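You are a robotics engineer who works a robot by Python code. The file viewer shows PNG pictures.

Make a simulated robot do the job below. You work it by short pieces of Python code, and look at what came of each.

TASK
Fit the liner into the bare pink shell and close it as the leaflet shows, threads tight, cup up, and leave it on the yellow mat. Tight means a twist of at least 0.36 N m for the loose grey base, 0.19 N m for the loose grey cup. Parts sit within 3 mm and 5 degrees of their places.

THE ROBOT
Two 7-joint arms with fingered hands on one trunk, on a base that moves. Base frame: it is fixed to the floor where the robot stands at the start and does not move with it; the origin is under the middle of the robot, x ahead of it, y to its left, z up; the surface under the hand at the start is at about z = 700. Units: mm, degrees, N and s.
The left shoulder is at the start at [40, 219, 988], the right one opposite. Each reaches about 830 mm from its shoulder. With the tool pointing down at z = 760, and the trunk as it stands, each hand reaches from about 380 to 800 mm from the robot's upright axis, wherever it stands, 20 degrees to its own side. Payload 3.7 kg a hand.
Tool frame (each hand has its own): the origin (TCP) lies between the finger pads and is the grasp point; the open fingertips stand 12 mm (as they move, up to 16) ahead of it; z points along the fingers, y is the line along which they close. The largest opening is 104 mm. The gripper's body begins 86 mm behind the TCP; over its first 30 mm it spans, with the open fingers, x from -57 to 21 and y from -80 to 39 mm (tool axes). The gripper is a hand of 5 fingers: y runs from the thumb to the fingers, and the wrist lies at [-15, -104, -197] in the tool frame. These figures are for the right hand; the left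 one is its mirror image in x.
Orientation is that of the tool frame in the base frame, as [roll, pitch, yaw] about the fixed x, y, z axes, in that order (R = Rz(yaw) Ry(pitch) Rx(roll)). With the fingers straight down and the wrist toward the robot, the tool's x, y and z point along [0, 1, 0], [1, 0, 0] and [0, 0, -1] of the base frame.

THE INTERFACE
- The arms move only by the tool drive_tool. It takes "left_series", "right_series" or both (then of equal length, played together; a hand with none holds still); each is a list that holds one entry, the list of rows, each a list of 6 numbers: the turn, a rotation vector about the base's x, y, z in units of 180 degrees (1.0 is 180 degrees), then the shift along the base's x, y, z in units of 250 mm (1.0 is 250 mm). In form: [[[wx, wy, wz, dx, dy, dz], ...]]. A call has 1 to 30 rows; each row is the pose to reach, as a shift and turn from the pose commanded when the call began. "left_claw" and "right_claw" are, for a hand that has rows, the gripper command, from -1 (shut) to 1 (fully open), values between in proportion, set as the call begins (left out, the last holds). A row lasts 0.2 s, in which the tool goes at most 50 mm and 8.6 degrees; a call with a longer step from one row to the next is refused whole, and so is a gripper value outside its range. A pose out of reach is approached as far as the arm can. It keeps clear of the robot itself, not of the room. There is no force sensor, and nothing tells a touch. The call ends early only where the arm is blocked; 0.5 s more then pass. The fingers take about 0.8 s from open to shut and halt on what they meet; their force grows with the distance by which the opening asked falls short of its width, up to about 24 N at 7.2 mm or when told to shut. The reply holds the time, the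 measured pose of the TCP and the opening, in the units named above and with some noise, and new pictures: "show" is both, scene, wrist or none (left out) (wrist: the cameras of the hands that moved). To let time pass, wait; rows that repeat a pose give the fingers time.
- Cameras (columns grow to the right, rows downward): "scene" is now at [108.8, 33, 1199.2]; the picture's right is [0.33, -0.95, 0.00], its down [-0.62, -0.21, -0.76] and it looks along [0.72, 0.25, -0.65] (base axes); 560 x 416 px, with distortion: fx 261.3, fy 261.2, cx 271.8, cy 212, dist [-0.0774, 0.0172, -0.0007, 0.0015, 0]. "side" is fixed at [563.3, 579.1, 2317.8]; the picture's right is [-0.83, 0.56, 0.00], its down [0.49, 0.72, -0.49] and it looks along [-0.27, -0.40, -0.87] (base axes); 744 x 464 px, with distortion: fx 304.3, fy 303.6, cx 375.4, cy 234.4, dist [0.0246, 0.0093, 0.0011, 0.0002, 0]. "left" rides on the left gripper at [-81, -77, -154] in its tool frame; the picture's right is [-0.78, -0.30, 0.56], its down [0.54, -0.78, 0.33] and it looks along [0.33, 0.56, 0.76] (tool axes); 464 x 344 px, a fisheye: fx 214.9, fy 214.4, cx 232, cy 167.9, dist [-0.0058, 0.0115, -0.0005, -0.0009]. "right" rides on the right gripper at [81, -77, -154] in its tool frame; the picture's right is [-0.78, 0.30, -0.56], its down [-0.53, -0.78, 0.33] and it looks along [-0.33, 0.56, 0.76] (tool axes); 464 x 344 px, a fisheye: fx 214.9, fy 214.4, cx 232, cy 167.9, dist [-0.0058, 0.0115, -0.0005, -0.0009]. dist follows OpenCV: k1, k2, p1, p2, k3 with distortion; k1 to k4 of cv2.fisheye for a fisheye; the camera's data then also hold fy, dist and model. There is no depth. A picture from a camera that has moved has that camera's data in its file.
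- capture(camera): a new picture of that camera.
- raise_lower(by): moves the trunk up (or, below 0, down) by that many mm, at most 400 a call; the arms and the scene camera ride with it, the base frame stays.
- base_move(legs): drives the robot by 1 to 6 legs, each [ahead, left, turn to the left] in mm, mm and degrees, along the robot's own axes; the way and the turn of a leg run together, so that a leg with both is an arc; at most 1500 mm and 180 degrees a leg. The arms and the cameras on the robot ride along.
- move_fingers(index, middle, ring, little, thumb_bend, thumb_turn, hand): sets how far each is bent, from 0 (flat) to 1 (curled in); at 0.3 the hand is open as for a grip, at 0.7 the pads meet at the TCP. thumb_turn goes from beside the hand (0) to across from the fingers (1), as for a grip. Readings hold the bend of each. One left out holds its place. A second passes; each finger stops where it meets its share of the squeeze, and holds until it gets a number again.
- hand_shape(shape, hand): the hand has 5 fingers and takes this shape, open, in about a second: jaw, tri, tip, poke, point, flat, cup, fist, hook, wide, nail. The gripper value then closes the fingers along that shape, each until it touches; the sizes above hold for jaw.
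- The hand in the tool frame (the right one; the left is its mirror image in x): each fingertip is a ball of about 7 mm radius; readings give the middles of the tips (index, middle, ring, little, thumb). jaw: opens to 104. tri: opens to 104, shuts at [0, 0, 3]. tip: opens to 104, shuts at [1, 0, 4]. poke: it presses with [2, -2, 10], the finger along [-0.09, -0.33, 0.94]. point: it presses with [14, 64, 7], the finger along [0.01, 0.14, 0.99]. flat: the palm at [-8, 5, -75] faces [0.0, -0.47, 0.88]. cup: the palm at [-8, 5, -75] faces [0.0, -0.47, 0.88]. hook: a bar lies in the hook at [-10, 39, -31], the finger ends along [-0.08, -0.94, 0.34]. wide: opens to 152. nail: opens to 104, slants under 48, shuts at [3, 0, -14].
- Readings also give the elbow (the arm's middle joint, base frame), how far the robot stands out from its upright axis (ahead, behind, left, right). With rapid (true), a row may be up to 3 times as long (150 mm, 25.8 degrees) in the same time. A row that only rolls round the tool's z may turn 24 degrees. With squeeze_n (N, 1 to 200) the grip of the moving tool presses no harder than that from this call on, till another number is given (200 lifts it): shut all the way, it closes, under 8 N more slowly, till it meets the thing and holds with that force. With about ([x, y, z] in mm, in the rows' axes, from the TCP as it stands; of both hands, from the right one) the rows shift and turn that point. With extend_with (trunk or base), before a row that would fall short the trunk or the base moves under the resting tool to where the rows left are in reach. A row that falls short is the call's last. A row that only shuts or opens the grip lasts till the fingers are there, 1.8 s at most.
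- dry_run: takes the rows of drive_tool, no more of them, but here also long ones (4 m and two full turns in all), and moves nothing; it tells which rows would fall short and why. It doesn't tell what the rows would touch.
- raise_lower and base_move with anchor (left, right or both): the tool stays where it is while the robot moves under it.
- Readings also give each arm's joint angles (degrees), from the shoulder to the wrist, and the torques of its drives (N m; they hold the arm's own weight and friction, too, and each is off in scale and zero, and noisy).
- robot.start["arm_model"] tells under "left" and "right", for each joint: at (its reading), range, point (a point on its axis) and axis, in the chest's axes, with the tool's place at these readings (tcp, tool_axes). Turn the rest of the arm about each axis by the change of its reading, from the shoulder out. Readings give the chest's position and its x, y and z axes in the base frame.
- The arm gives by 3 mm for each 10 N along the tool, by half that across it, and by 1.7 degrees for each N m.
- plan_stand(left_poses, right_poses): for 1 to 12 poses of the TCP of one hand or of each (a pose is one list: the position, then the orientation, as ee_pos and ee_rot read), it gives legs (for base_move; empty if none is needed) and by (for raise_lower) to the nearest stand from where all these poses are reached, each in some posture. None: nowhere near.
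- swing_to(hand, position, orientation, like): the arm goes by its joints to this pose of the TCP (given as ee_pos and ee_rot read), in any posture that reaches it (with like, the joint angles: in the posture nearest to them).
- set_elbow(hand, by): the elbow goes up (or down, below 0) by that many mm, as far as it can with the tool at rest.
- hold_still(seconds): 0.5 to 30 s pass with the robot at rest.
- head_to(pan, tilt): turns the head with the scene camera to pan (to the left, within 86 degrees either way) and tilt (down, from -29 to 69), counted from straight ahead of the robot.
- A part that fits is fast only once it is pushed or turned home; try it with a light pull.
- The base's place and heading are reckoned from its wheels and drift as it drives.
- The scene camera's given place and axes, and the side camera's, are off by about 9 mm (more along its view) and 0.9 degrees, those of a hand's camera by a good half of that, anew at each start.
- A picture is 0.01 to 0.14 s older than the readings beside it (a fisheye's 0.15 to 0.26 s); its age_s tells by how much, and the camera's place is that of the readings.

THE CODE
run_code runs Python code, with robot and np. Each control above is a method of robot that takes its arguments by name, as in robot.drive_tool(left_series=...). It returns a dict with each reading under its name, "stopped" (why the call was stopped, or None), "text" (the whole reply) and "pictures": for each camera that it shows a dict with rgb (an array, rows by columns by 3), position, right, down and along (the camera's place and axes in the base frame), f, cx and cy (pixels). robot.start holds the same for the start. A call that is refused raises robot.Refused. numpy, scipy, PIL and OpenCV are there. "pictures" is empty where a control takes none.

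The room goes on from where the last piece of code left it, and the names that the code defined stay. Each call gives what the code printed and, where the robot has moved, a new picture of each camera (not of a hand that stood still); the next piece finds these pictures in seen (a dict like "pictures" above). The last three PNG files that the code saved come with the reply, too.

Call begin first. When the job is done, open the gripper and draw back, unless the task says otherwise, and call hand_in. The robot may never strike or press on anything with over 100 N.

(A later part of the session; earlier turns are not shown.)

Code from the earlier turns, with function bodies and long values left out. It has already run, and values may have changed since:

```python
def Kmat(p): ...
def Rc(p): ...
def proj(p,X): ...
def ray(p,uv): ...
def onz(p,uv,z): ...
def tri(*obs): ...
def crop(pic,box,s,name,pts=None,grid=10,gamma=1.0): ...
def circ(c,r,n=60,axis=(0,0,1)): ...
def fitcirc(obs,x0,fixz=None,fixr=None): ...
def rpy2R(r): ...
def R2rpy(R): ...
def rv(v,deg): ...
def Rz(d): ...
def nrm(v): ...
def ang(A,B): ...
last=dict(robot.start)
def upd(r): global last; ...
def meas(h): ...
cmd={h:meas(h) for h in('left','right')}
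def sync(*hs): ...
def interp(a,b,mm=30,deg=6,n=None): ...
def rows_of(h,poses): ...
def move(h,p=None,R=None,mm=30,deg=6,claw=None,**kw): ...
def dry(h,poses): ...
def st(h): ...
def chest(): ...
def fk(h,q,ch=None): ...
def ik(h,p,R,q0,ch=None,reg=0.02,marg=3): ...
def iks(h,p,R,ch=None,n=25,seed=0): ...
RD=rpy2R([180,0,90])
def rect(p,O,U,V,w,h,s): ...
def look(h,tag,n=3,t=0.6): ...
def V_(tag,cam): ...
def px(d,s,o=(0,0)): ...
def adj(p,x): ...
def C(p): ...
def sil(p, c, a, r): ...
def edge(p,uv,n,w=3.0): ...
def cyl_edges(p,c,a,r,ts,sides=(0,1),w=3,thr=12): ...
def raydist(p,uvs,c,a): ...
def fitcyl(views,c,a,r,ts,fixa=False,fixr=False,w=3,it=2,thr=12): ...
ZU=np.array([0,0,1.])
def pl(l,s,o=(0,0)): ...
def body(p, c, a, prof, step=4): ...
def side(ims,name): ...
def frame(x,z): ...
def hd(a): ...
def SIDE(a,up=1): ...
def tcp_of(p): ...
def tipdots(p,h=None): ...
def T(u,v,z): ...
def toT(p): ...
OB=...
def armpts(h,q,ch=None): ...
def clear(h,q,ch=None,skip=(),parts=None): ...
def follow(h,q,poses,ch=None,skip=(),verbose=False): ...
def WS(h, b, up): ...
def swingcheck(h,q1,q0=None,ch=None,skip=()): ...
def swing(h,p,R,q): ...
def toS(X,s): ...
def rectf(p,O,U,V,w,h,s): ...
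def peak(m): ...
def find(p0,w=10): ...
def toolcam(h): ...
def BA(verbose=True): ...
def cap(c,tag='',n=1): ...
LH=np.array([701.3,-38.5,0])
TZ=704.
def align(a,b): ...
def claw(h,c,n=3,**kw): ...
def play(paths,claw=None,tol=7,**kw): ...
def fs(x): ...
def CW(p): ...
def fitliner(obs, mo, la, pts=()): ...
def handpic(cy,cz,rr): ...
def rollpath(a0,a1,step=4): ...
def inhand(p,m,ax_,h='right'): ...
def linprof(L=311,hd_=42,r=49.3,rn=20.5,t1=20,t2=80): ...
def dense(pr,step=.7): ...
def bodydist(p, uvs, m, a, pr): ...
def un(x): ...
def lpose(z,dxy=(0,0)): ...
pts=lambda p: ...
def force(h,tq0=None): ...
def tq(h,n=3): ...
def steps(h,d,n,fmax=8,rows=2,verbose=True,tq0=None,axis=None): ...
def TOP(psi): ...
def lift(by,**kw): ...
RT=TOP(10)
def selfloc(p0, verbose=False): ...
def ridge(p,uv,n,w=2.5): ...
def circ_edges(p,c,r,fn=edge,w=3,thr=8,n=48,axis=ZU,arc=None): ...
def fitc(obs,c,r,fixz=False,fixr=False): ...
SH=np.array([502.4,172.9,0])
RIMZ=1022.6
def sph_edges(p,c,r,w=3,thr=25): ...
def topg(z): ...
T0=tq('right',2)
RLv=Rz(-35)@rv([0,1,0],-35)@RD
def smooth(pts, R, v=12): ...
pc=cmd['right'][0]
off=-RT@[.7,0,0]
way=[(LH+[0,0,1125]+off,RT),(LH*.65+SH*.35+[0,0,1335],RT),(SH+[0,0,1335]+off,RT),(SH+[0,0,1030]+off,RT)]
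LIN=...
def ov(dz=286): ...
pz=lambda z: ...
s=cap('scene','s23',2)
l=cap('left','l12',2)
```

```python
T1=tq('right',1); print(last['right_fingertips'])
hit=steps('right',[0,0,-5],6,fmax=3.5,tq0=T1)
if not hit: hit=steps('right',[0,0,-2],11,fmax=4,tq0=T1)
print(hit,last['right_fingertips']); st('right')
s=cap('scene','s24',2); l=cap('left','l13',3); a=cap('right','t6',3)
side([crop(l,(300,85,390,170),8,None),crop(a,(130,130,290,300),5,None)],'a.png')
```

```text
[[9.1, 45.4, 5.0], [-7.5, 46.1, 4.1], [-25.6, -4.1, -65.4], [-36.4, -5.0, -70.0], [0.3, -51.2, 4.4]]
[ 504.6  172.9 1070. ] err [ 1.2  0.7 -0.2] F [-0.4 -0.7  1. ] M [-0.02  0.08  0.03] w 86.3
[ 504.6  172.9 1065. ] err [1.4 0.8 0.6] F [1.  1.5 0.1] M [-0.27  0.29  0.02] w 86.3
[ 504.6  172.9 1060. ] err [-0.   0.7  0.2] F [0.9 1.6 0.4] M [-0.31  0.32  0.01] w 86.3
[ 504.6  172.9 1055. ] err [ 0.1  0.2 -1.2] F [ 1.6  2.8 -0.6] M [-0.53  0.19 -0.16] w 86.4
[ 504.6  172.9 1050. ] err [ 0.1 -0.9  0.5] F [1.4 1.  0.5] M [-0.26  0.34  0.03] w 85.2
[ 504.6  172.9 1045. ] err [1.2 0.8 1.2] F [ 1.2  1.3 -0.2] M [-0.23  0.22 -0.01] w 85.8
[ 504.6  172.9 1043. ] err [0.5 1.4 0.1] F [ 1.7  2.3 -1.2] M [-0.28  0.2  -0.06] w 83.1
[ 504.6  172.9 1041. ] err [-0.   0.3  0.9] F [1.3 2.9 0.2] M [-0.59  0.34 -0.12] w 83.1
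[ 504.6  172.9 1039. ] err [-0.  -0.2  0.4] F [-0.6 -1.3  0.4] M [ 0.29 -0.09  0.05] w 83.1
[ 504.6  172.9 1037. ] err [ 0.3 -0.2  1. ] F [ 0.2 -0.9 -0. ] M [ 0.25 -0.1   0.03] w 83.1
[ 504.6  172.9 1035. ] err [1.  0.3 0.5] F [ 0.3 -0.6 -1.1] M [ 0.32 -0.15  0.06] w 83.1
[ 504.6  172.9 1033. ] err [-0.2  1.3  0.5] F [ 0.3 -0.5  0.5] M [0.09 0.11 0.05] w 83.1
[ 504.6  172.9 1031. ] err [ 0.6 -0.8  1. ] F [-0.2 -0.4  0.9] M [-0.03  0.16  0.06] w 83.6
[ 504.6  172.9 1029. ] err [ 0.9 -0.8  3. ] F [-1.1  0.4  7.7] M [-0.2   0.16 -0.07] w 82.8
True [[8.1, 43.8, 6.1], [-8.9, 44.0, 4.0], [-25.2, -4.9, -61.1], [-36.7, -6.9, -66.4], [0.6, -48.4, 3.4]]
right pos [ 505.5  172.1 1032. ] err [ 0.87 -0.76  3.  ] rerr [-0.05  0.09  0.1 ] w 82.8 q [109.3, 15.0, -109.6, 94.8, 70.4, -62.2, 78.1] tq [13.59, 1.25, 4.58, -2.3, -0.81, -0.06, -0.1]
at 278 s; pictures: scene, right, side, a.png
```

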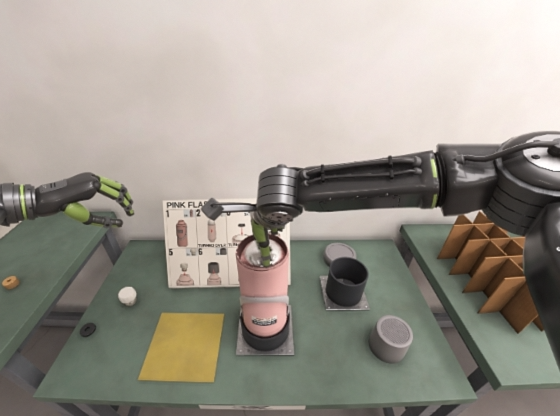

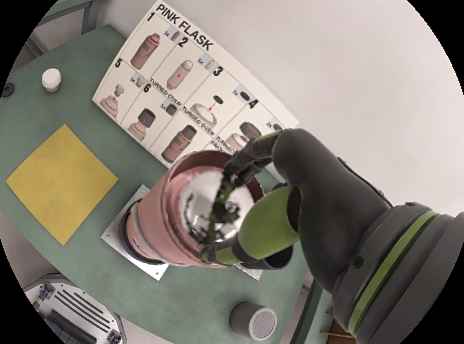

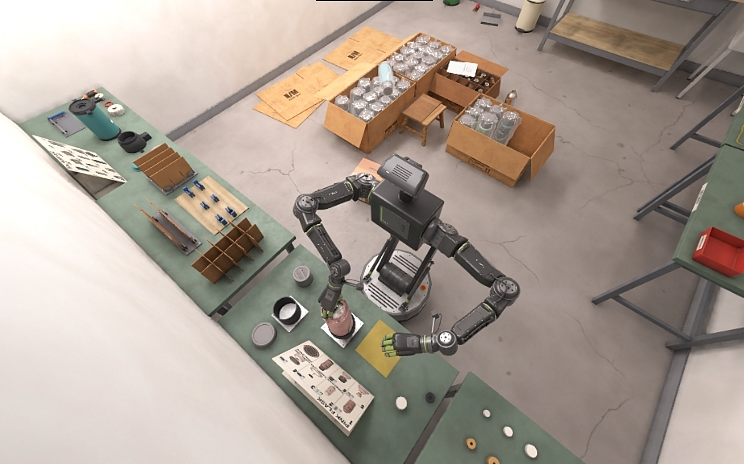

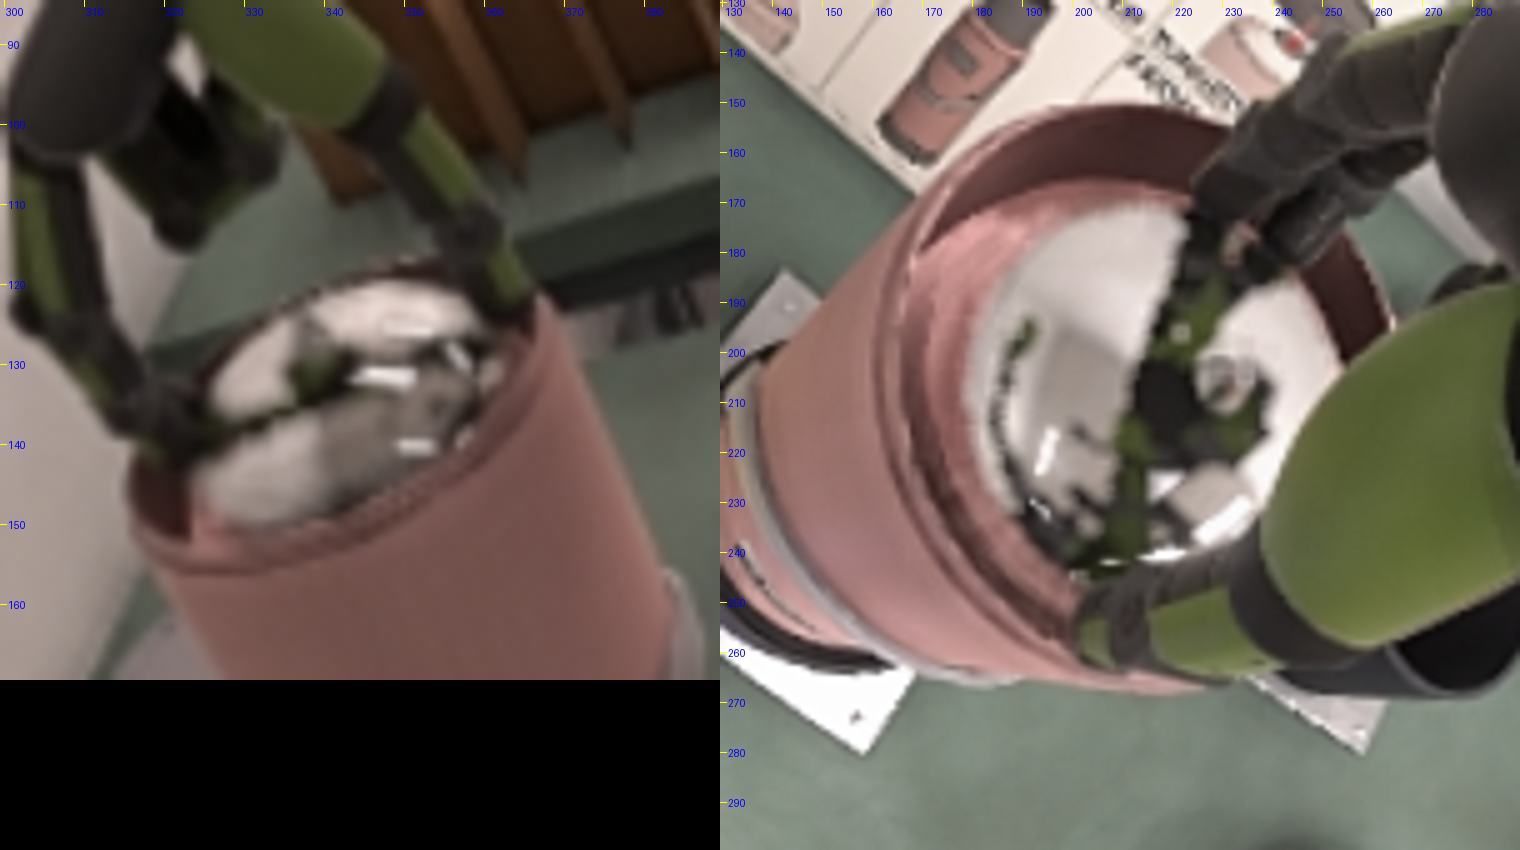

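```python
steps('right',[0,0,-1.2],3,fmax=16,tq0=T1); print(last['right_fingertips'])
move('right',cmd['right'][0]+[0,0,1032.5-cmd['right'][0][2]],mm=2)
claw('right',88/52-1,n=3); move('right',cmd['right'][0]+[0,0,40],mm=5); claw('right',1,n=2)
move('right',SH+T(-40,-80,1110),RT,mm=15); a=look('right','r14',4); l=cap('left','l14',4); s=cap('scene','s25',3)
c=SH+[0,0,RIMZ]; ims=[]
for p in(selfloc(a),selfloc(l)):
    u=proj(p,c)[0].astype(int); k=60 if p['cam']=='right' else 38; ims.append(crop(p,(u[0]-k,u[1]-k,u[0]+k,u[1]+k),420/k,None,pts=np.r_[circ(c,56.9,40),[c+[0,0,z] for z in(0,10,20,30)]]))
side(ims,'a.png')
```

```text
[ 504.6  172.9 1027.8] err [-1.4 -1.2  5.1] F [-0.   1.5 12.4] M [-0.79  0.59 -0.15] w 78.9
[ 504.6  172.9 1026.6] err [-1.5 -1.3  6. ] F [-2.8 -4.3 17. ] M [-0.01  0.28  0.07] w 78.8
[[8.3, 40.5, 5.5], [-8.9, 40.0, 4.0], [-25.3, -4.3, -66.3], [-37.0, -4.4, -71.6], [-1.1, -44.2, 4.3]]
right w 87.2 tips [[9.1, 51.8, 3.8], [-8.8, 50.9, 4.0], [-24.7, -6.5, -56.7], [-37.1, -7.9, -61.9], [-0.1, -51.7, 2.3]] bend [0.36, 0.36, 0.95, 0.96, 0.37, 0.98]
right w 97.9 tips [[8.6, 57.0, 2.6], [-7.3, 59.1, 4.3], [-24.7, -6.5, -56.7], [-37.1, -7.9, -61.9], [-0.2, -60.1, 2.3]] bend [0.31, 0.3, 0.95, 0.96, 0.34, 0.97]
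right pos [ 489.8   85.2 1110.6] err [2.26 0.5  0.6 ] rerr [-0.22 -0.   -0.  ] w 97.9 q [119.7, 31.2, -105.7, 109.1, 78.7, -67.8, 71.7] tq [13.44, -0.8, 5.66, -2.48, -0.75, 0.07, -0.04]
at 296 s; pictures: scene, right, side, a.png
```

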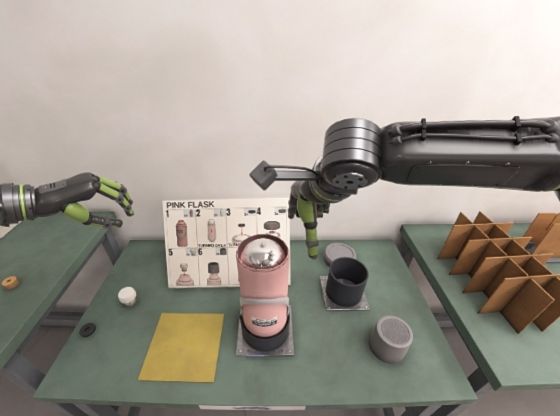

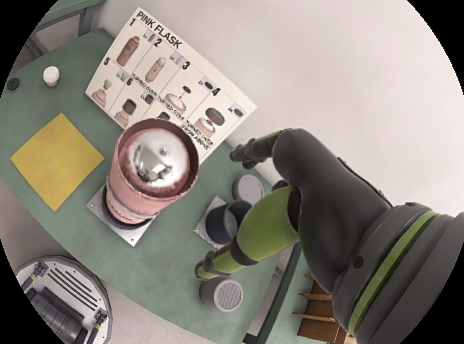

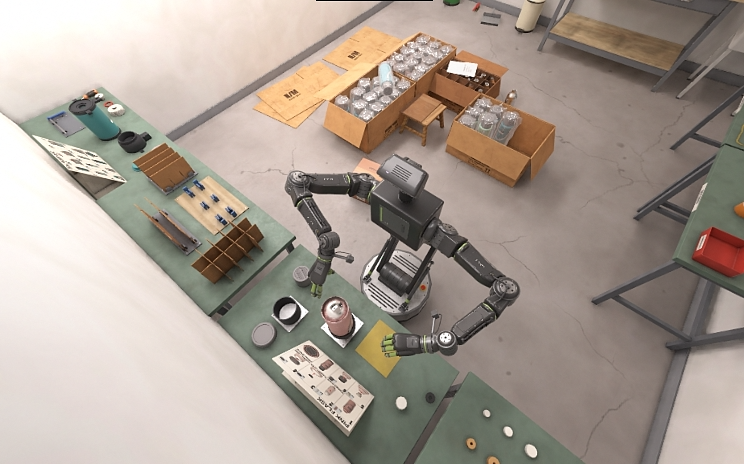

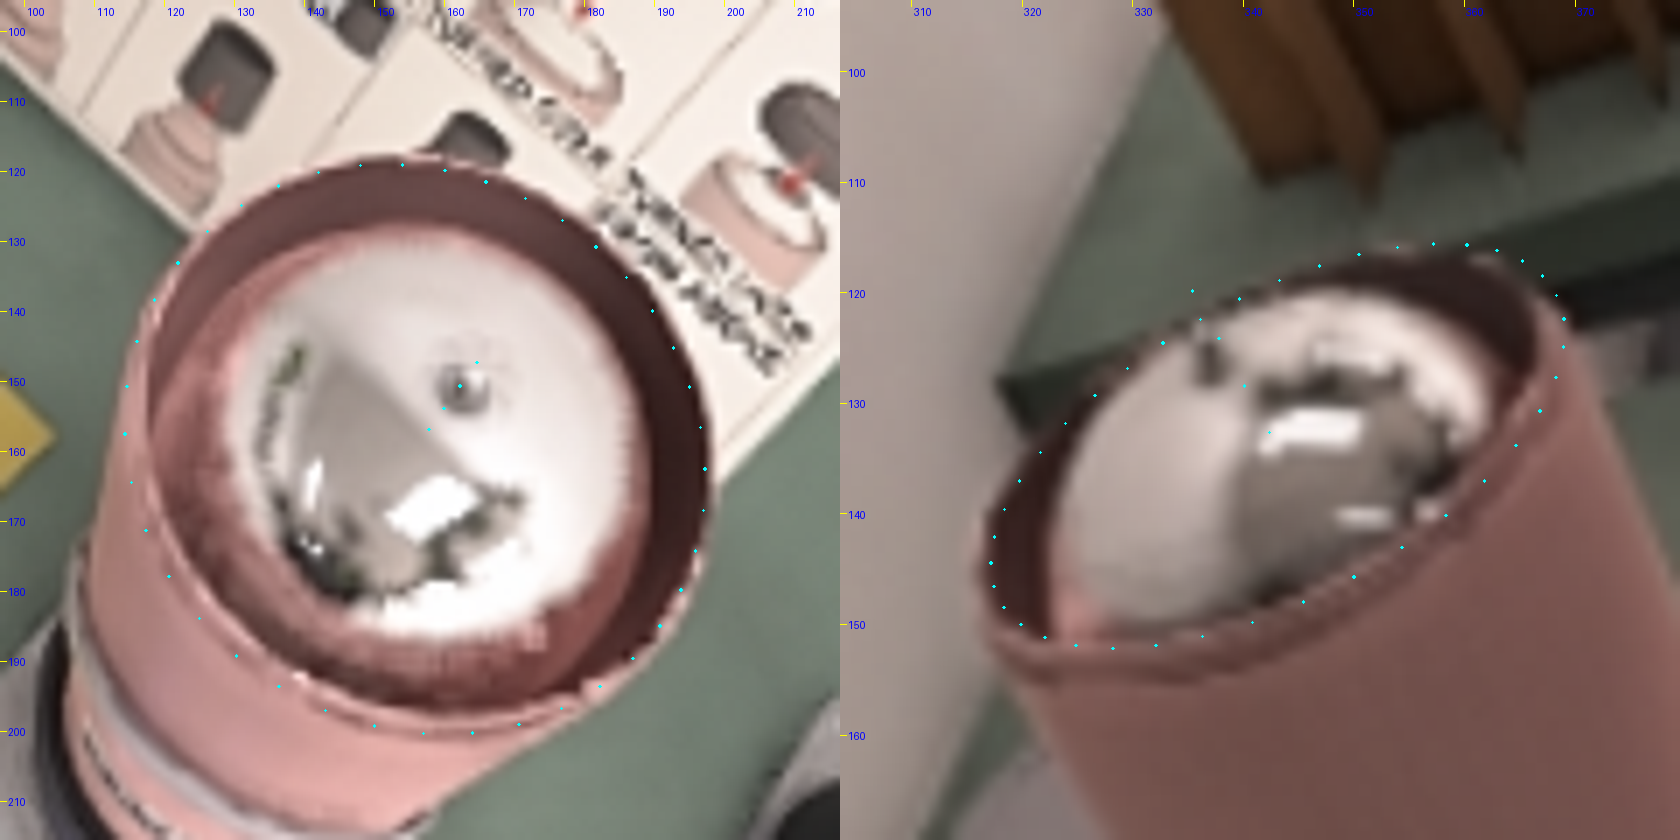

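```python
move('right',T(450,-330,1260),RT,mm=35); st('right')
move('left',T(480,400,1250),Rz(-20)@rv([0,1,0],-25)@RD); st('left')
OB.pop('liner'); OB['shell']=(SH,62,1050)
RING=np.array([337.,680,0]); print(toT(RING))
c0,C0=chest(); ch=(c0+[0,0,-170],C0)
for psi in(-20,0,20):
  R=TOP(psi); path=interp((RING+[0,0,716],R),(RING+[0,0,900],R),60); path+=interp(path[-1],(T(480,330,1100),R),60); path+=interp(path[-1],(SH+[0,0,1100],R),60); path+=interp(path[-1],(SH+[0,0,1045],R),60)
  for q0 in([80,60,-70,72,70,-64,30],[100,60,-110,72,80,-50,30]):
    q,e,_=ik('left',RING+[0,0,716],R,q0,ch); q1,mm,cl,Q=follow('left',q,path,ch,skip=('shell',),)
    print(psi,round(e,1),q.round(),len(Q),len(path),Q[-1].round(),round(mm),cl)
pa=T(480,420,1230); q,e,_=ik('left',pa,TOP(0),[110,65,-95,90,90,-70,10]); print(q,e); swingcheck('left',q)
```

```text
right pos [ 526.5 -182.8 1258.6] err [-0.32  1.21 -1.4 ] rerr [-0.09 -0.05  0.1 ] w 97.9 q [135.9, 66.5, -98.5, 99.7, 98.8, -86.0, 24.3] tq [8.75, -7.3, 5.25, -1.82, -0.42, 0.56, -0.01]
left pos [ 340.3  523.5 1252.2] err [-1.78  0.64  2.2 ] rerr [-0.54 -0.02  0.1 ] w 15.3 q [-28.9, 98.2, 55.9, 88.7, 128.1, -61.8, -30.5] tq [7.67, 11.99, 7.02, -1.01, 0.55, 0.88, 0.03]
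[521.09 551.76   0.  ]
-20 0.0 [ 58.  70. -66.  56. 112. -50. -47.] 17 17 [104.  21. -70.  87.  75. -90.  45.] 16 (23, 'fing', 'stop')
-20 0.0 [ 78.  71. -99.  56. 129. -44. -52.] 17 17 [121.  23. -95.  87.  92. -73.  47.] 28 (23, 'fing', 'stop')
0 0.1 [ 59.  74. -72.  69.  93. -39.  -9.] 17 17 [ 104.   16.  -70.   86.   67. -101.   64.] 9 (31, 'fing', 'tableL')
0 0.1 [  86.   74. -109.   69.  105.  -31.  -11.] 17 17 [123.  18. -96.  86.  86. -83.  69.] 25 (31, 'fing', 'tableL')
20 0.1 [ 61.  75. -76.  77.  67. -42.  32.] 17 17 [ 108.   11.  -75.   81.   66. -110.   82.] 1 (7, 'fing', 'tableL')
20 0.1 [  91.   74. -115.   77.   73.  -34.   37.] 17 17 [123.  12. -96.  81.  84. -95.  86.] 17 (7, 'fing', 'tableL')
[124.41  72.3  -90.43  91.12  88.99 -87.09  19.21] 0.00974711841073383
0.0 [ 479.  398. 1252.] (352, 'fing', 'shell')
0.12 [ 462.  432. 1237.] (372, 'fing', 'shell')
0.25 [ 452.  451. 1216.] (381, 'fing', 'shell')
0.38 [ 449.  454. 1197.] (377, 'fing', 'shell')
0.5 [ 455.  445. 1183.] (363, 'fing', 'shell')
0.62 [ 465.  430. 1178.] (347, 'fing', 'shell')
0.75 [ 474.  416. 1184.] (337, 'fing', 'shell')
0.88 [ 481.  411. 1202.] (342, 'fing', 'shell')
1.0 [ 480.  420. 1230.] (369, 'fing', 'shell')
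at 303 s; pictures: scene, right, left, side
```

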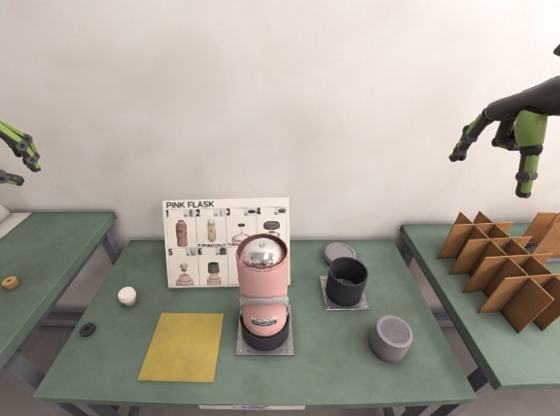

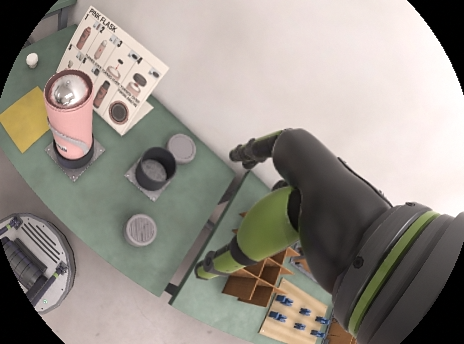

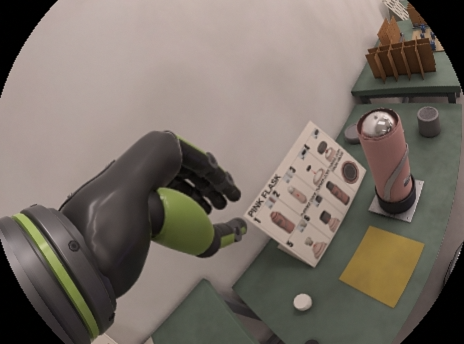

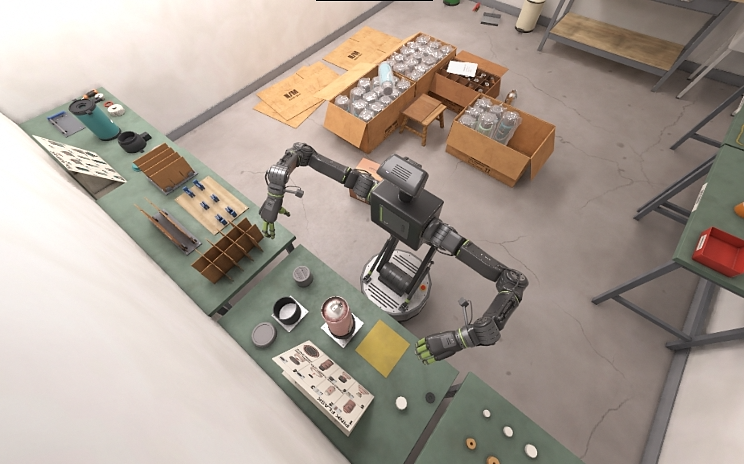

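```python
RL0=TOP(0); swing('left',pa,RL0,q); upd(robot.hand_shape(shape='tri',hand='left'))
lift(-170); upd(robot.head_to(pan=22,tilt=40))
move('left',T(500,520,930),RL0); a1=look('left','l15',4); print(clear('left',last['left_joint angles']))
move('left',T(470,560,800),RL0,mm=20); a2=look('left','l16',4); print(clear('left',last['left_joint angles']),last['left_elbow'])
s=cap('scene','s26',3)
crop(a1,(0,0,464,344),3,'a.png',grid=20); crop(a2,(0,0,464,344),3,'b.png',grid=20)
```

```text
left pos [ 335.7  541.4 1230.8] err [-0.53 -0.59  0.8 ] rerr [-0.07 -0.12 -0.1 ] w 15.3 q [-60.1, 107.9, 95.3, 91.6, 87.6, -88.6, 19.8] tq [8.75, 5.71, 6.15, -0.97, -0.26, 0.84, -0.02]
dz -170.79999999999995 [-272.0, 199.0]
left pos [ 335.7  541.6 1060. ] err [-0.53 -0.39  0.8 ] rerr [-0.1  -0.03  0.  ] w 98.0 q [-60.2, 107.9, 95.3, 91.3, 87.6, -88.5, 19.5] tq [9.05, 5.23, 6.29, -0.79, -0.24, 0.74, 0.04]
right pos [ 525.6 -182.9 1089. ] err [-1.22  1.11 -0.2 ] rerr [-0.13 -0.18  0.1 ] w 97.9 q [137.5, 66.3, -100.9, 99.7, 99.4, -85.0, 24.2] tq [8.93, -6.68, 5.2, -1.92, -0.38, 0.51, -0.05]
left pos [327.4 642.8 931.7] err [ 1.28 -0.66  1.7 ] rerr [-0.1  -0.03  0.  ] w 98.0 q [-50.5, 100.7, 60.8, 82.8, 93.9, -63.5, 2.9] tq [8.85, 8.35, 7.24, -0.52, -0.04, 0.79, 0.05]
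(145, 'fing', 'tableL')
left pos [286.7 674.1 801.3] err [0.96 1.15 1.3 ] rerr [-0.07 -0.12  0.  ] w 98.0 q [-54.8, 93.5, 45.8, 83.1, 96.7, -44.3, -5.8] tq [7.55, 8.5, 7.22, -0.49, 0.06, 0.78, 0.04]
(24, 'fing', 'tableL') [-81.4, 536.9, 1042.2]
at 324 s; pictures: scene, right, left, side, a.png, b.png
```

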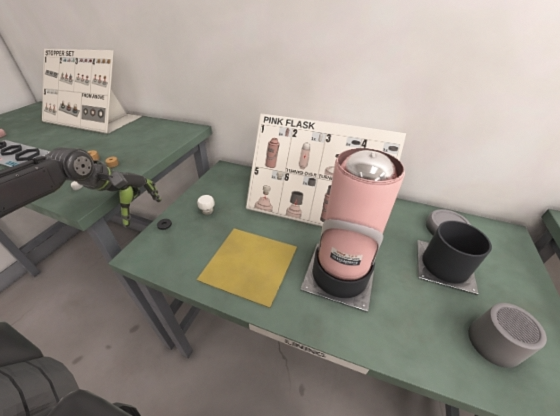

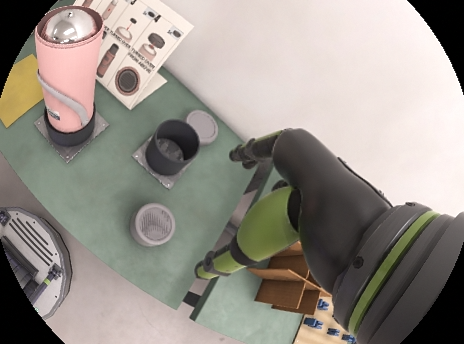

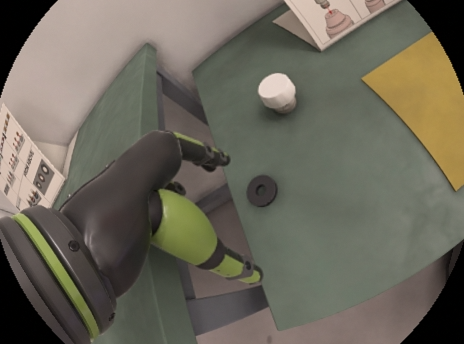

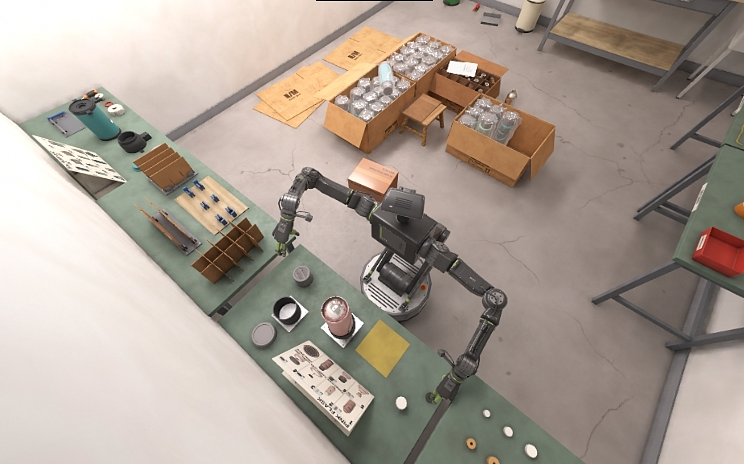

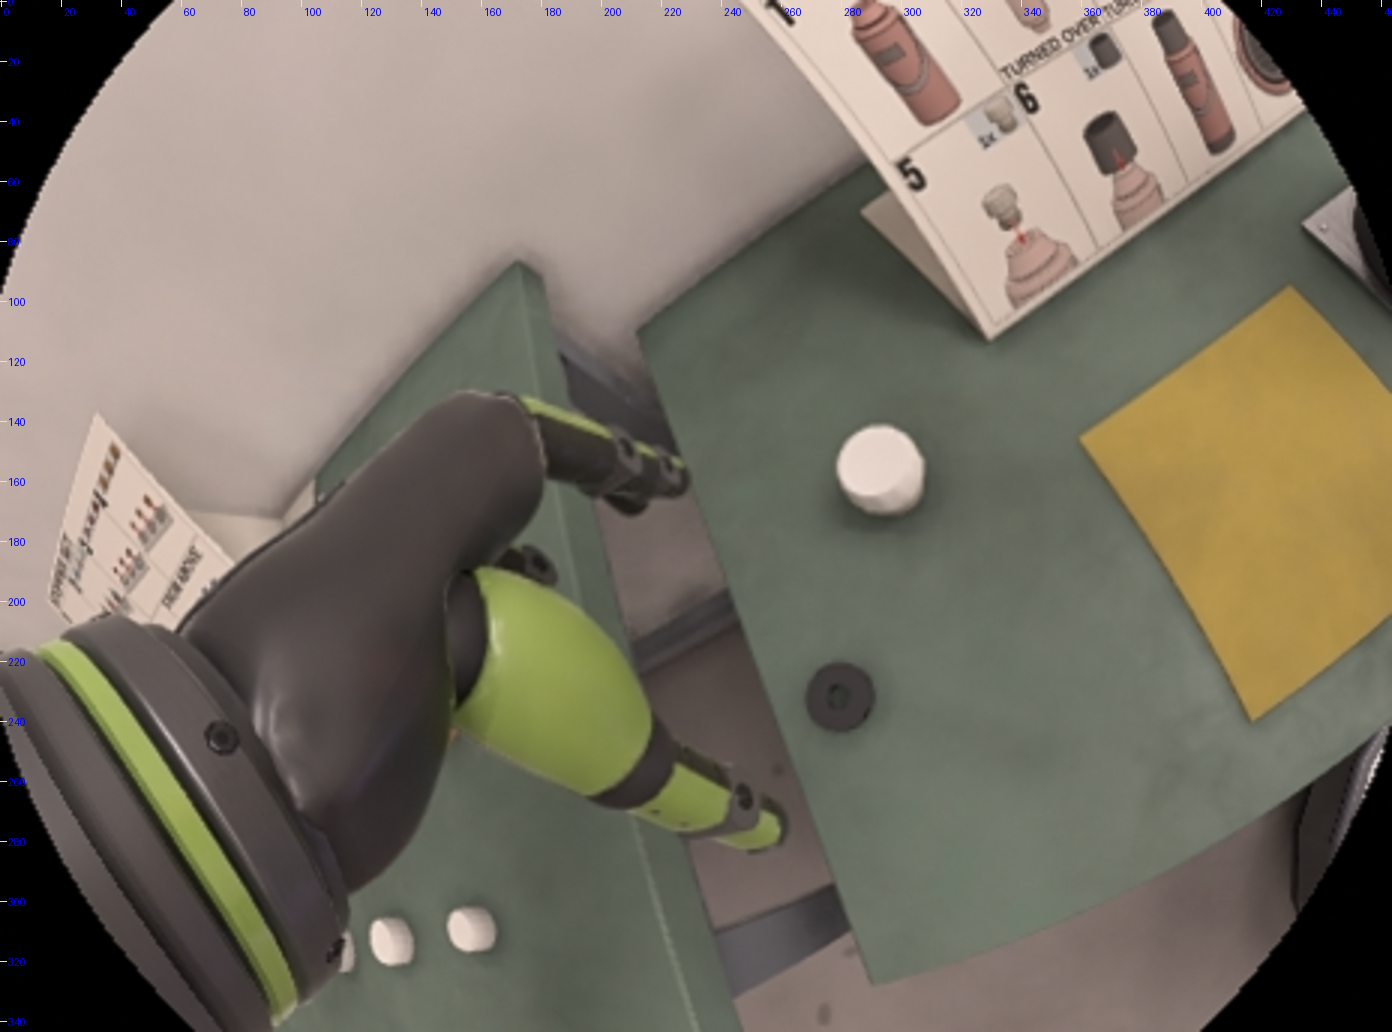

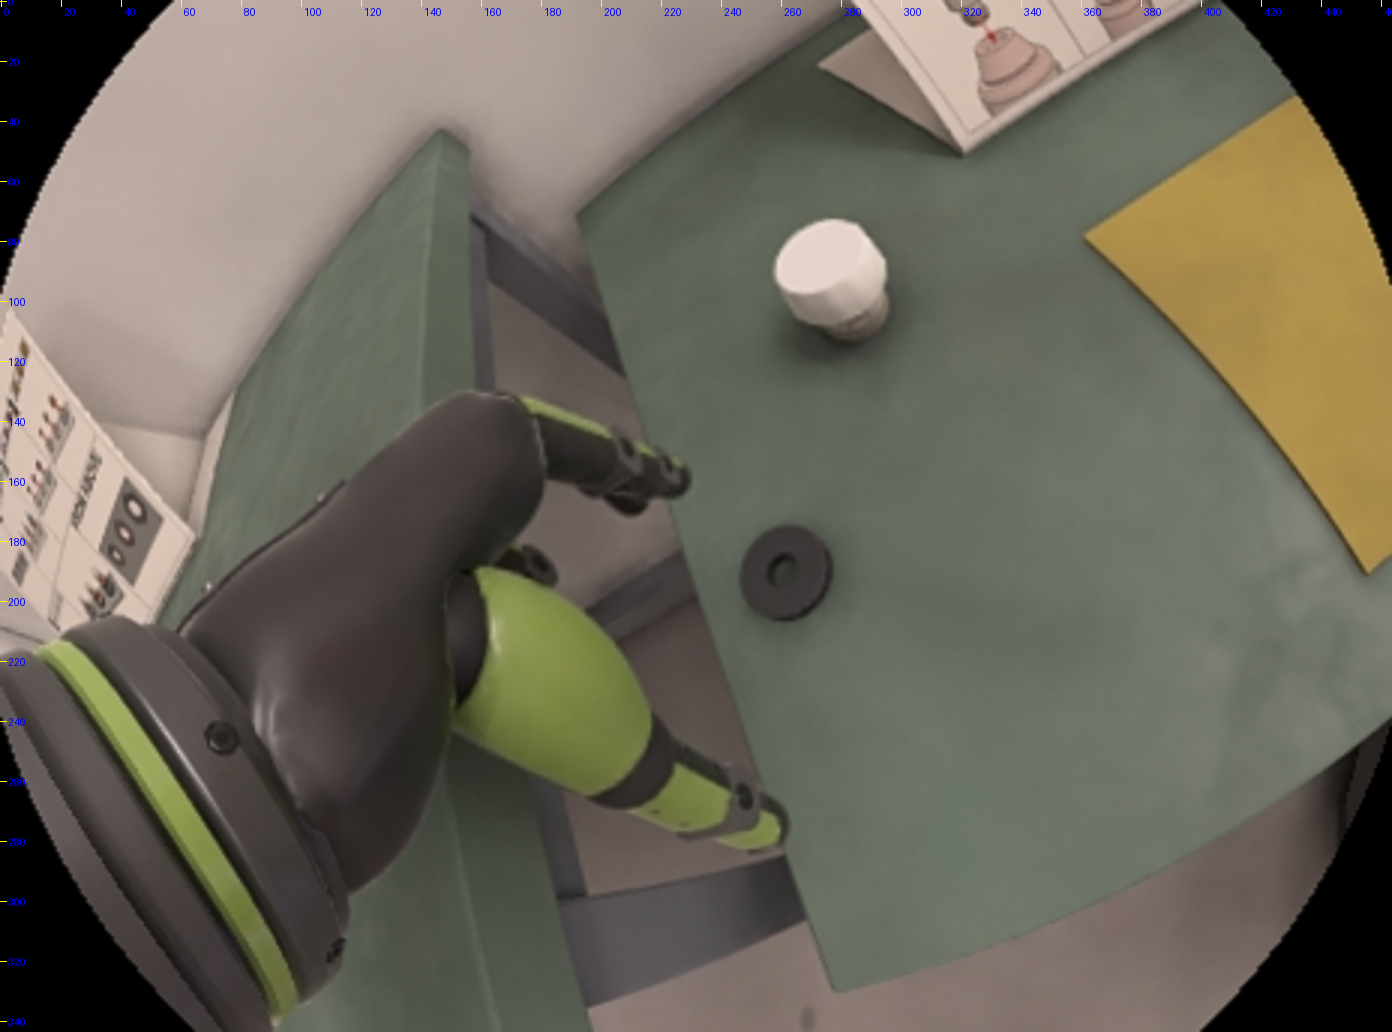

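```python
b1,b2=selfloc(a1,True),selfloc(a2,True)
print('tableL corner',toT(tri((b1,pl([(518,261)],3)[0]),(b2,pl([(443,128)],3)[0]))[0]),'own corner',toT(tri((b1,pl([(873,985)],3)[0]),(b2,pl([(836,993)],3)[0]))[0]))
rc,e=tri((b1,pl([(839,696)],3)[0]),(b2,pl([(783,571)],3)[0])); print(rc,e)
rc=onz(b2,pl([(783,571)],3)[0],712)
vs=[b1,b2,CW(V_('l3','left')),CW(V_('l1','left'))]
for it in range(2):
    rc,rr,rep=fitc([(p,circ_edges(p,rc,19.,edge,3,10,arc=lambda X:(X-rc)[:2]@(p['position']-rc)[:2]<0)) for p in vs],rc,19.); print(rc,rr,rep)
sc=onz(b2,pl([(822,257)],3)[0],750); print(sc,tri((b1,pl([(878,465)],3)[0]),(b2,pl([(822,257)],3)[0])))
ims=[]
for p in(b1,b2,selfloc(s)):
    u=proj(p,rc)[0].astype(int); k=22 if p['cam']=='left' else 12; ims.append(crop(p,(u[0]-k,u[1]-k,u[0]+k,u[1]+k),260/k,None,pts=np.r_[circ(rc,rr,24),circ([rc[0],rc[1],704],rr,12),circ(rc,6,10)],gamma=.6))
side(ims,'a.png'); side([crop(b2,(245,60,310,125),10,None),crop(s,(185,185,225,225),16,None)],'b.png')
```

```text
l15 11 [ 0.69 -0.12 -0.75  0.04  0.04  0.04]
tableL corner [935.26 620.56 847.55] own corner [339.2  607.47 701.24]
[333.68 684.7  710.83] [array([-0.2,  0.1]), array([ 0.3, -0.1])]
[333.68 685.8  708.97] 22.186397353831673 [(24, 0.1), (22, 0.36), (11, 0.12), (24, 0.58)]
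[333.7  686.05 708.52] 22.168070481305964 [(24, 0.13), (18, 0.29), (12, 0.15), (24, 0.49)]
[462.01 626.98 750.  ] (array([455.3 , 624.67, 756.01]), [array([-0.4,  0.1]), array([ 0.5, -0.1])])
at 324 s; pictures: a.png, b.png
```

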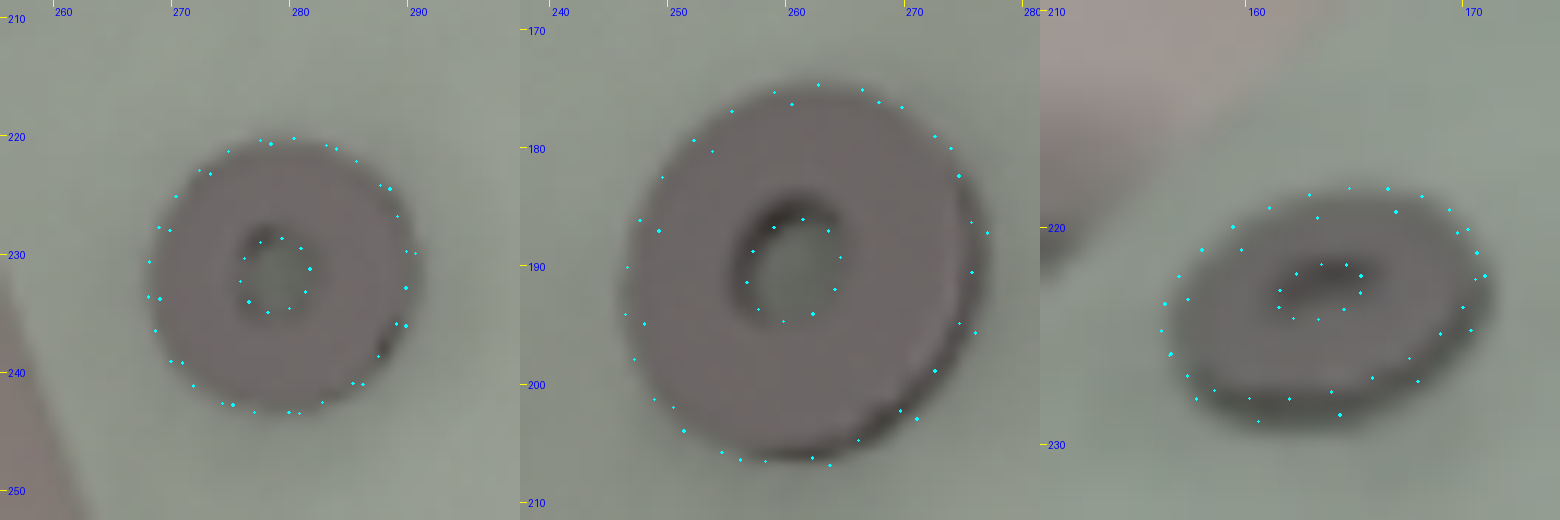

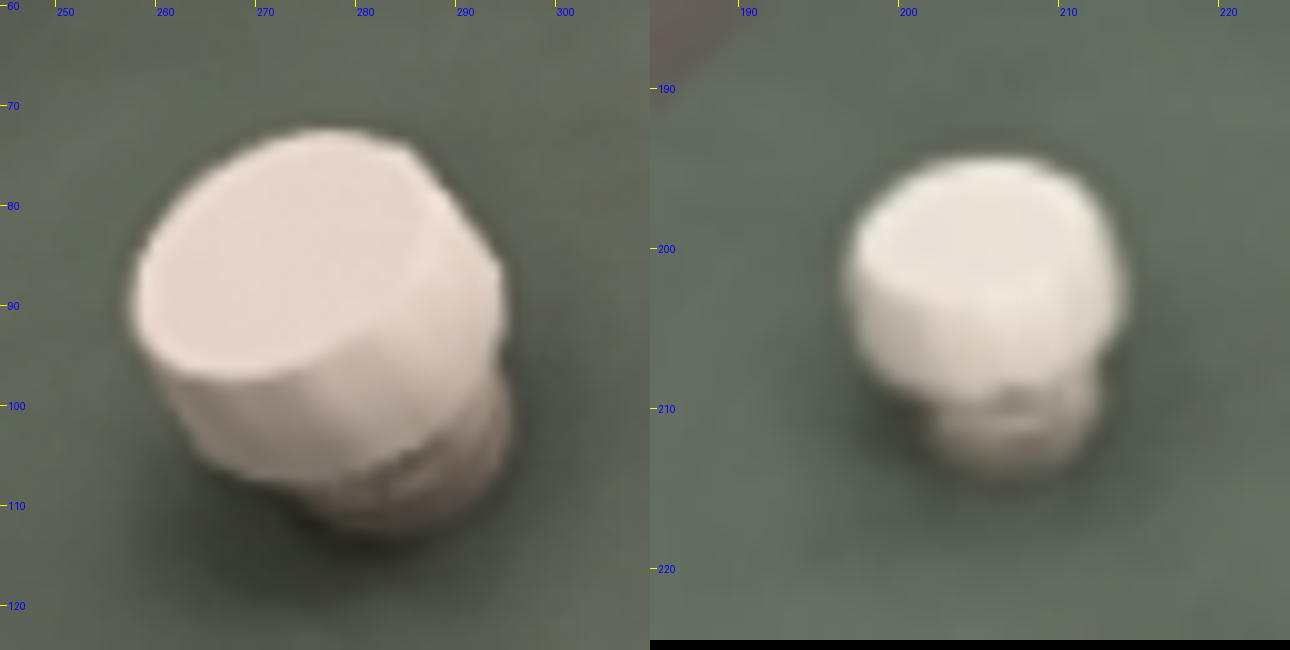

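```python
for p,uvs in((b2,[(443,128),(425,330),(452,760),(495,1025)]),(b1,[(518,261),(535,390),(632,815),(695,1025)])):
    print([toT(onz(p,uv,847.5)).round() for uv in pl(uvs,3)])
move('left',T(470,500,810),RL0,mm=20); move('left',T(470,440,1060),RL0); st('left')
def other(q): return np.array([q[0]+180,180-q[1],q[2]-180,*q[3:]])
qn=np.array(last['left_joint angles']); print(other(qn))
for pa in(T(480,470,1000),T(450,520,1050),T(470,440,1060)):
    q,e,_=ik('left',pa,RL0,other(qn)); P_=np.array([toT(fk('left',qn+(q-qn)*t)[0]) for t in np.linspace(0,1,11)]); print(q.round(),P_.min(0).round(),P_.max(0).round())
```

```text
[array([934., 620., 848.]), array([646., 623., 848.]), array([449., 622., 848.]), array([374., 628., 848.])]
[array([936., 621., 848.]), array([762., 626., 848.]), array([474., 626., 848.]), array([370., 628., 848.])]
left pos [ 323.2  557.4 1059.1] err [ 2.38 -0.79 -0.9 ] rerr [-0.1  -0.03  0.  ] w 98.0 q [-29.1, 108.2, 56.1, 90.5, 97.1, -78.9, 16.2] tq [8.62, 10.23, 6.54, -1.45, -0.23, 0.73, 0.0]
[ 150.9   71.8 -123.9   90.5   97.1  -78.9   16.2]
[ 147.   77. -127.   91.   94.  -72.   12.] [419. 438. 962.] [ 480.  533. 1060.]
[ 153.   78. -124.   82.   96.  -82.    2.] [405. 438. 991.] [ 472.  552. 1063.]
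[ 151.   72. -124.   90.   97.  -79.   16.] [417. 428. 987.] [ 477.  523. 1060.]
at 331 s; pictures: scene, left, side
```

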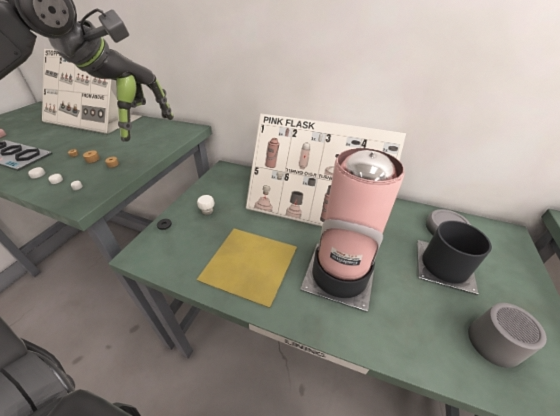

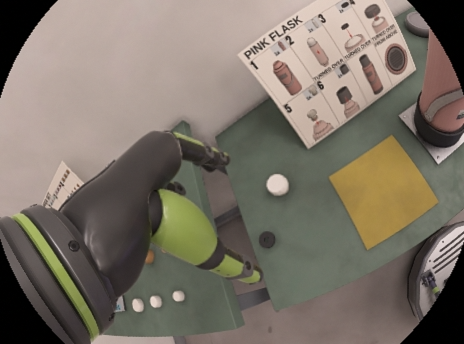

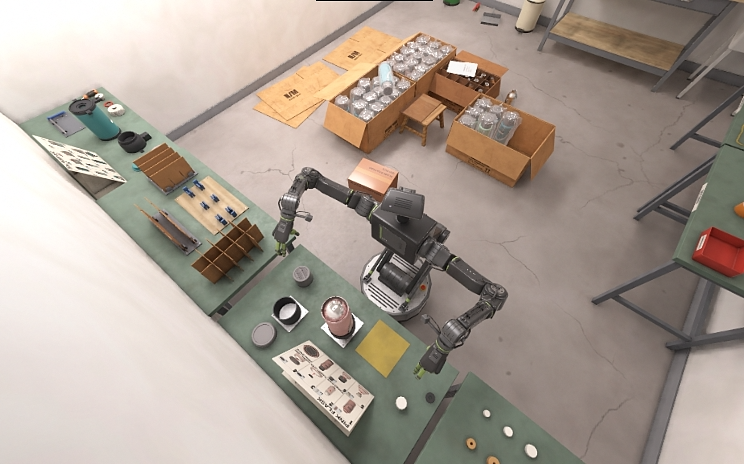

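```python
import inspect
def clear(h,q,ch=None,skip=(),parts=None):
    best=(1e9,'','')
    for n,c,r in armpts(h,q,ch):
        if parts and n not in parts: continue
        t=toT(c); L=[]
        for k,(o,R_,z) in OB.items():
            if k in skip: continue
            d=np.hypot(*(c-o)[:2])-R_; e=c[2]-z
            L.append(((np.hypot(max(d,0),max(e,0)) if max(d,e)>0 else max(d,e))-r,n,k))
        def box(lo,hi): return np.linalg.norm(np.maximum(np.maximum(np.array(lo)-t,t-np.array(hi)),0))-r
        if 'table' not in skip: L.append((box([338,-500,660],[950,610,TZ]),n,'table'))
        L+=[(box([340,-1800,700],[950,-505,830]),n,'tableR'),(box([450,-1800,700],[950,-540,950]),n,'dividers'),(box([335,621,760],[950,2000,850]),n,'tableL'),(945-t[0]-r,n,'wall')]
        a=np.array([680,0,703.]); b=np.array([838,0,962.]); tt=np.array([t[0],0,t[2]]); s_=np.clip((tt-a)@(b-a)/((b-a)@(b-a)),0,1)
        L.append((np.hypot(np.linalg.norm(tt-a-s_*(b-a)),max(0,-66-t[1],t[1]-360))-r,n,'leaflet'))
        best=min([best]+L)
    return round(best[0]),best[1],best[2]
OB['stop']=(np.array([455.3,624.7,0]),25,757)
pa=T(480,470,1000); q,e,_=ik('left',pa,RL0,other(qn))
try: swing('left',pa,RL0,q)
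except Exception as ex: print(ex)
RING=np.array([333.7,685.6,0])
for psi in(30,50,70):
    R=TOP(psi); path=interp(cmd['left'],(T(500,500,900),R))+interp((T(500,500,900),R),(T(505,510,770),R))+interp((T(505,510,770),R),(RING+[0,0,750],R))+interp((RING+[0,0,750],R),(RING+[0,0,716],R))
    q1,mm,cl,Q=follow('left',last['left_joint angles'],path,skip=('table',)); print(psi,Q[-1].round(),mm,cl,clear('left',Q[-1],skip=('table',),parts=('hand','fore','cam','upper')))
```

```text
left pos [321.8 589.6 999.3] err [ 0.19 -0.2  -0.7 ] rerr [-0.15  0.16 -0.2 ] w 98.0 q [140.3, 77.7, -118.8, 90.6, 92.7, -74.4, 12.0] tq [8.34, -10.53, 7.1, -1.32, -0.21, 0.68, 0.0]
30 [ 106.   70. -137.   78.   68.  -33.   58.] 10.349353474661541 (-12, 'fing', 'tableL') (20, 'hand', 'tableL')
50 [ 105.   66. -136.   79.   60.  -47.   84.] 11.341940616892174 (-12, 'fing', 'tableL') (23, 'hand', 'tableL')
70 [ 102.   60. -134.   75.   63.  -60.  101.] 13.017870488627551 (-12, 'fing', 'tableL') (28, 'hand', 'tableL')
at 339 s; pictures: scene, left, side
```

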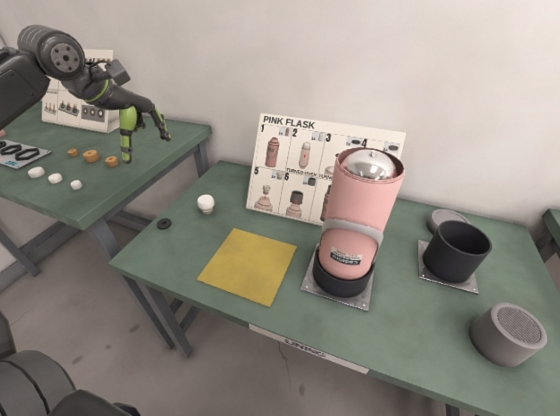

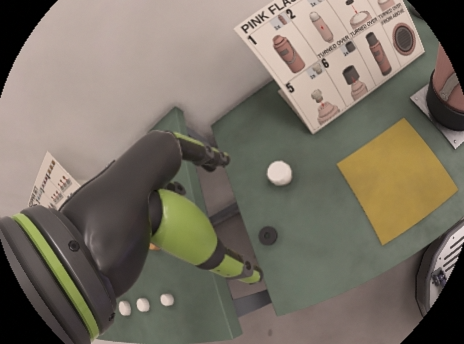

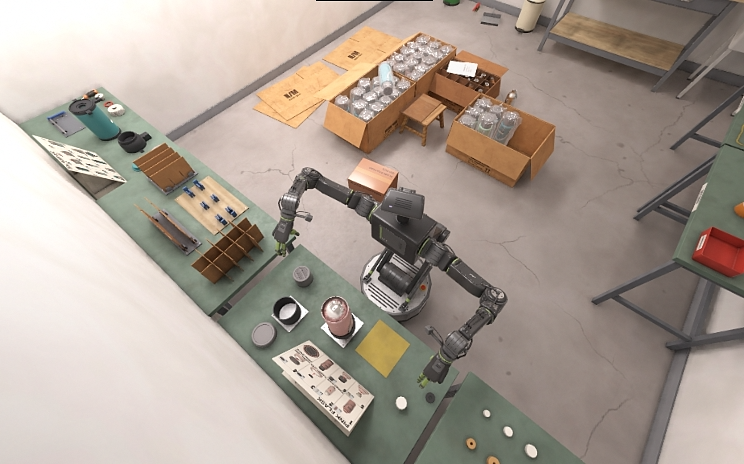

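```python
claw('left',62/52-1,n=4)
RR=TOP(80)
path=interp(cmd['left'],(T(500,490,900),RR))+interp((T(500,490,900),RR),(T(505,500,745),RR),20)
q1,mm,cl,Q=follow('left',last['left_joint angles'],path,skip=('table',)); print(Q[-1].round(),mm,cl); print(dry('left',path[2::3]+path[-1:]))
if q1 is not None and cl[0]>15:
    play({'left':path}); a1=look('left','l17',3)
    move('left',RING+[0,0,736],RR,mm=8); a2=look('left','l18',3); print(last['left_fingertips'])
    s=cap('scene','s27',3); crop(s,(90,140,230,260),7,'b.png')
    p=CW(a2); t,R=tcp_of(a2); print(t-cmd['left'][0])
    crop(p,(180,130,330,290),6,'a.png',pts=np.r_[circ(RING+[0,0,710],22.2,30),circ(RING+[0,0,710],7,12),tipdots(a2)],gamma=.7)
```

```text
left w 61.7 tips [[-7.7, 38.1, 3.7], [7.5, 37.1, 4.2], [25.5, -6.8, -55.1], [35.9, -8.6, -61.9], [-0.6, -39.1, 2.1]] bend [0.46, 0.46, 0.95, 0.96, 0.47, 0.99]
[ 107.   58. -133.   85.   65.  -75.  115.] 14.23757034332354 (22, 'fing', 'tableL')
every row is in reach
left fingertips at the last pose, as now bent (base frame): [[340.0, 664.0, 741.0], [324.0, 663.0, 741.0], [313.0, 616.0, 800.0], [302.0, 613.0, 807.0], [341.0, 587.0, 742.0]]
left pos [336.3 625.8 743.8] err [-0.45 -0.   -1.2 ] rerr [-0.1  -0.01  0.1 ] w 61.7 q [100.6, 60.2, -123.0, 85.4, 61.0, -78.8, 113.8] tq [11.95, -2.18, 5.84, -1.27, -0.69, -0.25, 0.04]
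left pos [333.  685.  735.7] err [-0.7 -0.6 -0.3] rerr [-0.1  -0.01  0.1 ] w 61.7 q [97.3, 60.5, -121.4, 73.5, 62.1, -72.0, 104.3] tq [12.41, -1.64, 5.56, -1.57, -0.72, -0.14, 0.02]
[[-7.7, 38.1, 3.7], [7.5, 37.1, 4.2], [25.5, -6.8, -55.1], [35.9, -8.6, -61.9], [-0.6, -39.1, 2.1]]
[-0.64 -1.95  1.78]
at 354 s; pictures: scene, left, side, b.png, a.png
```

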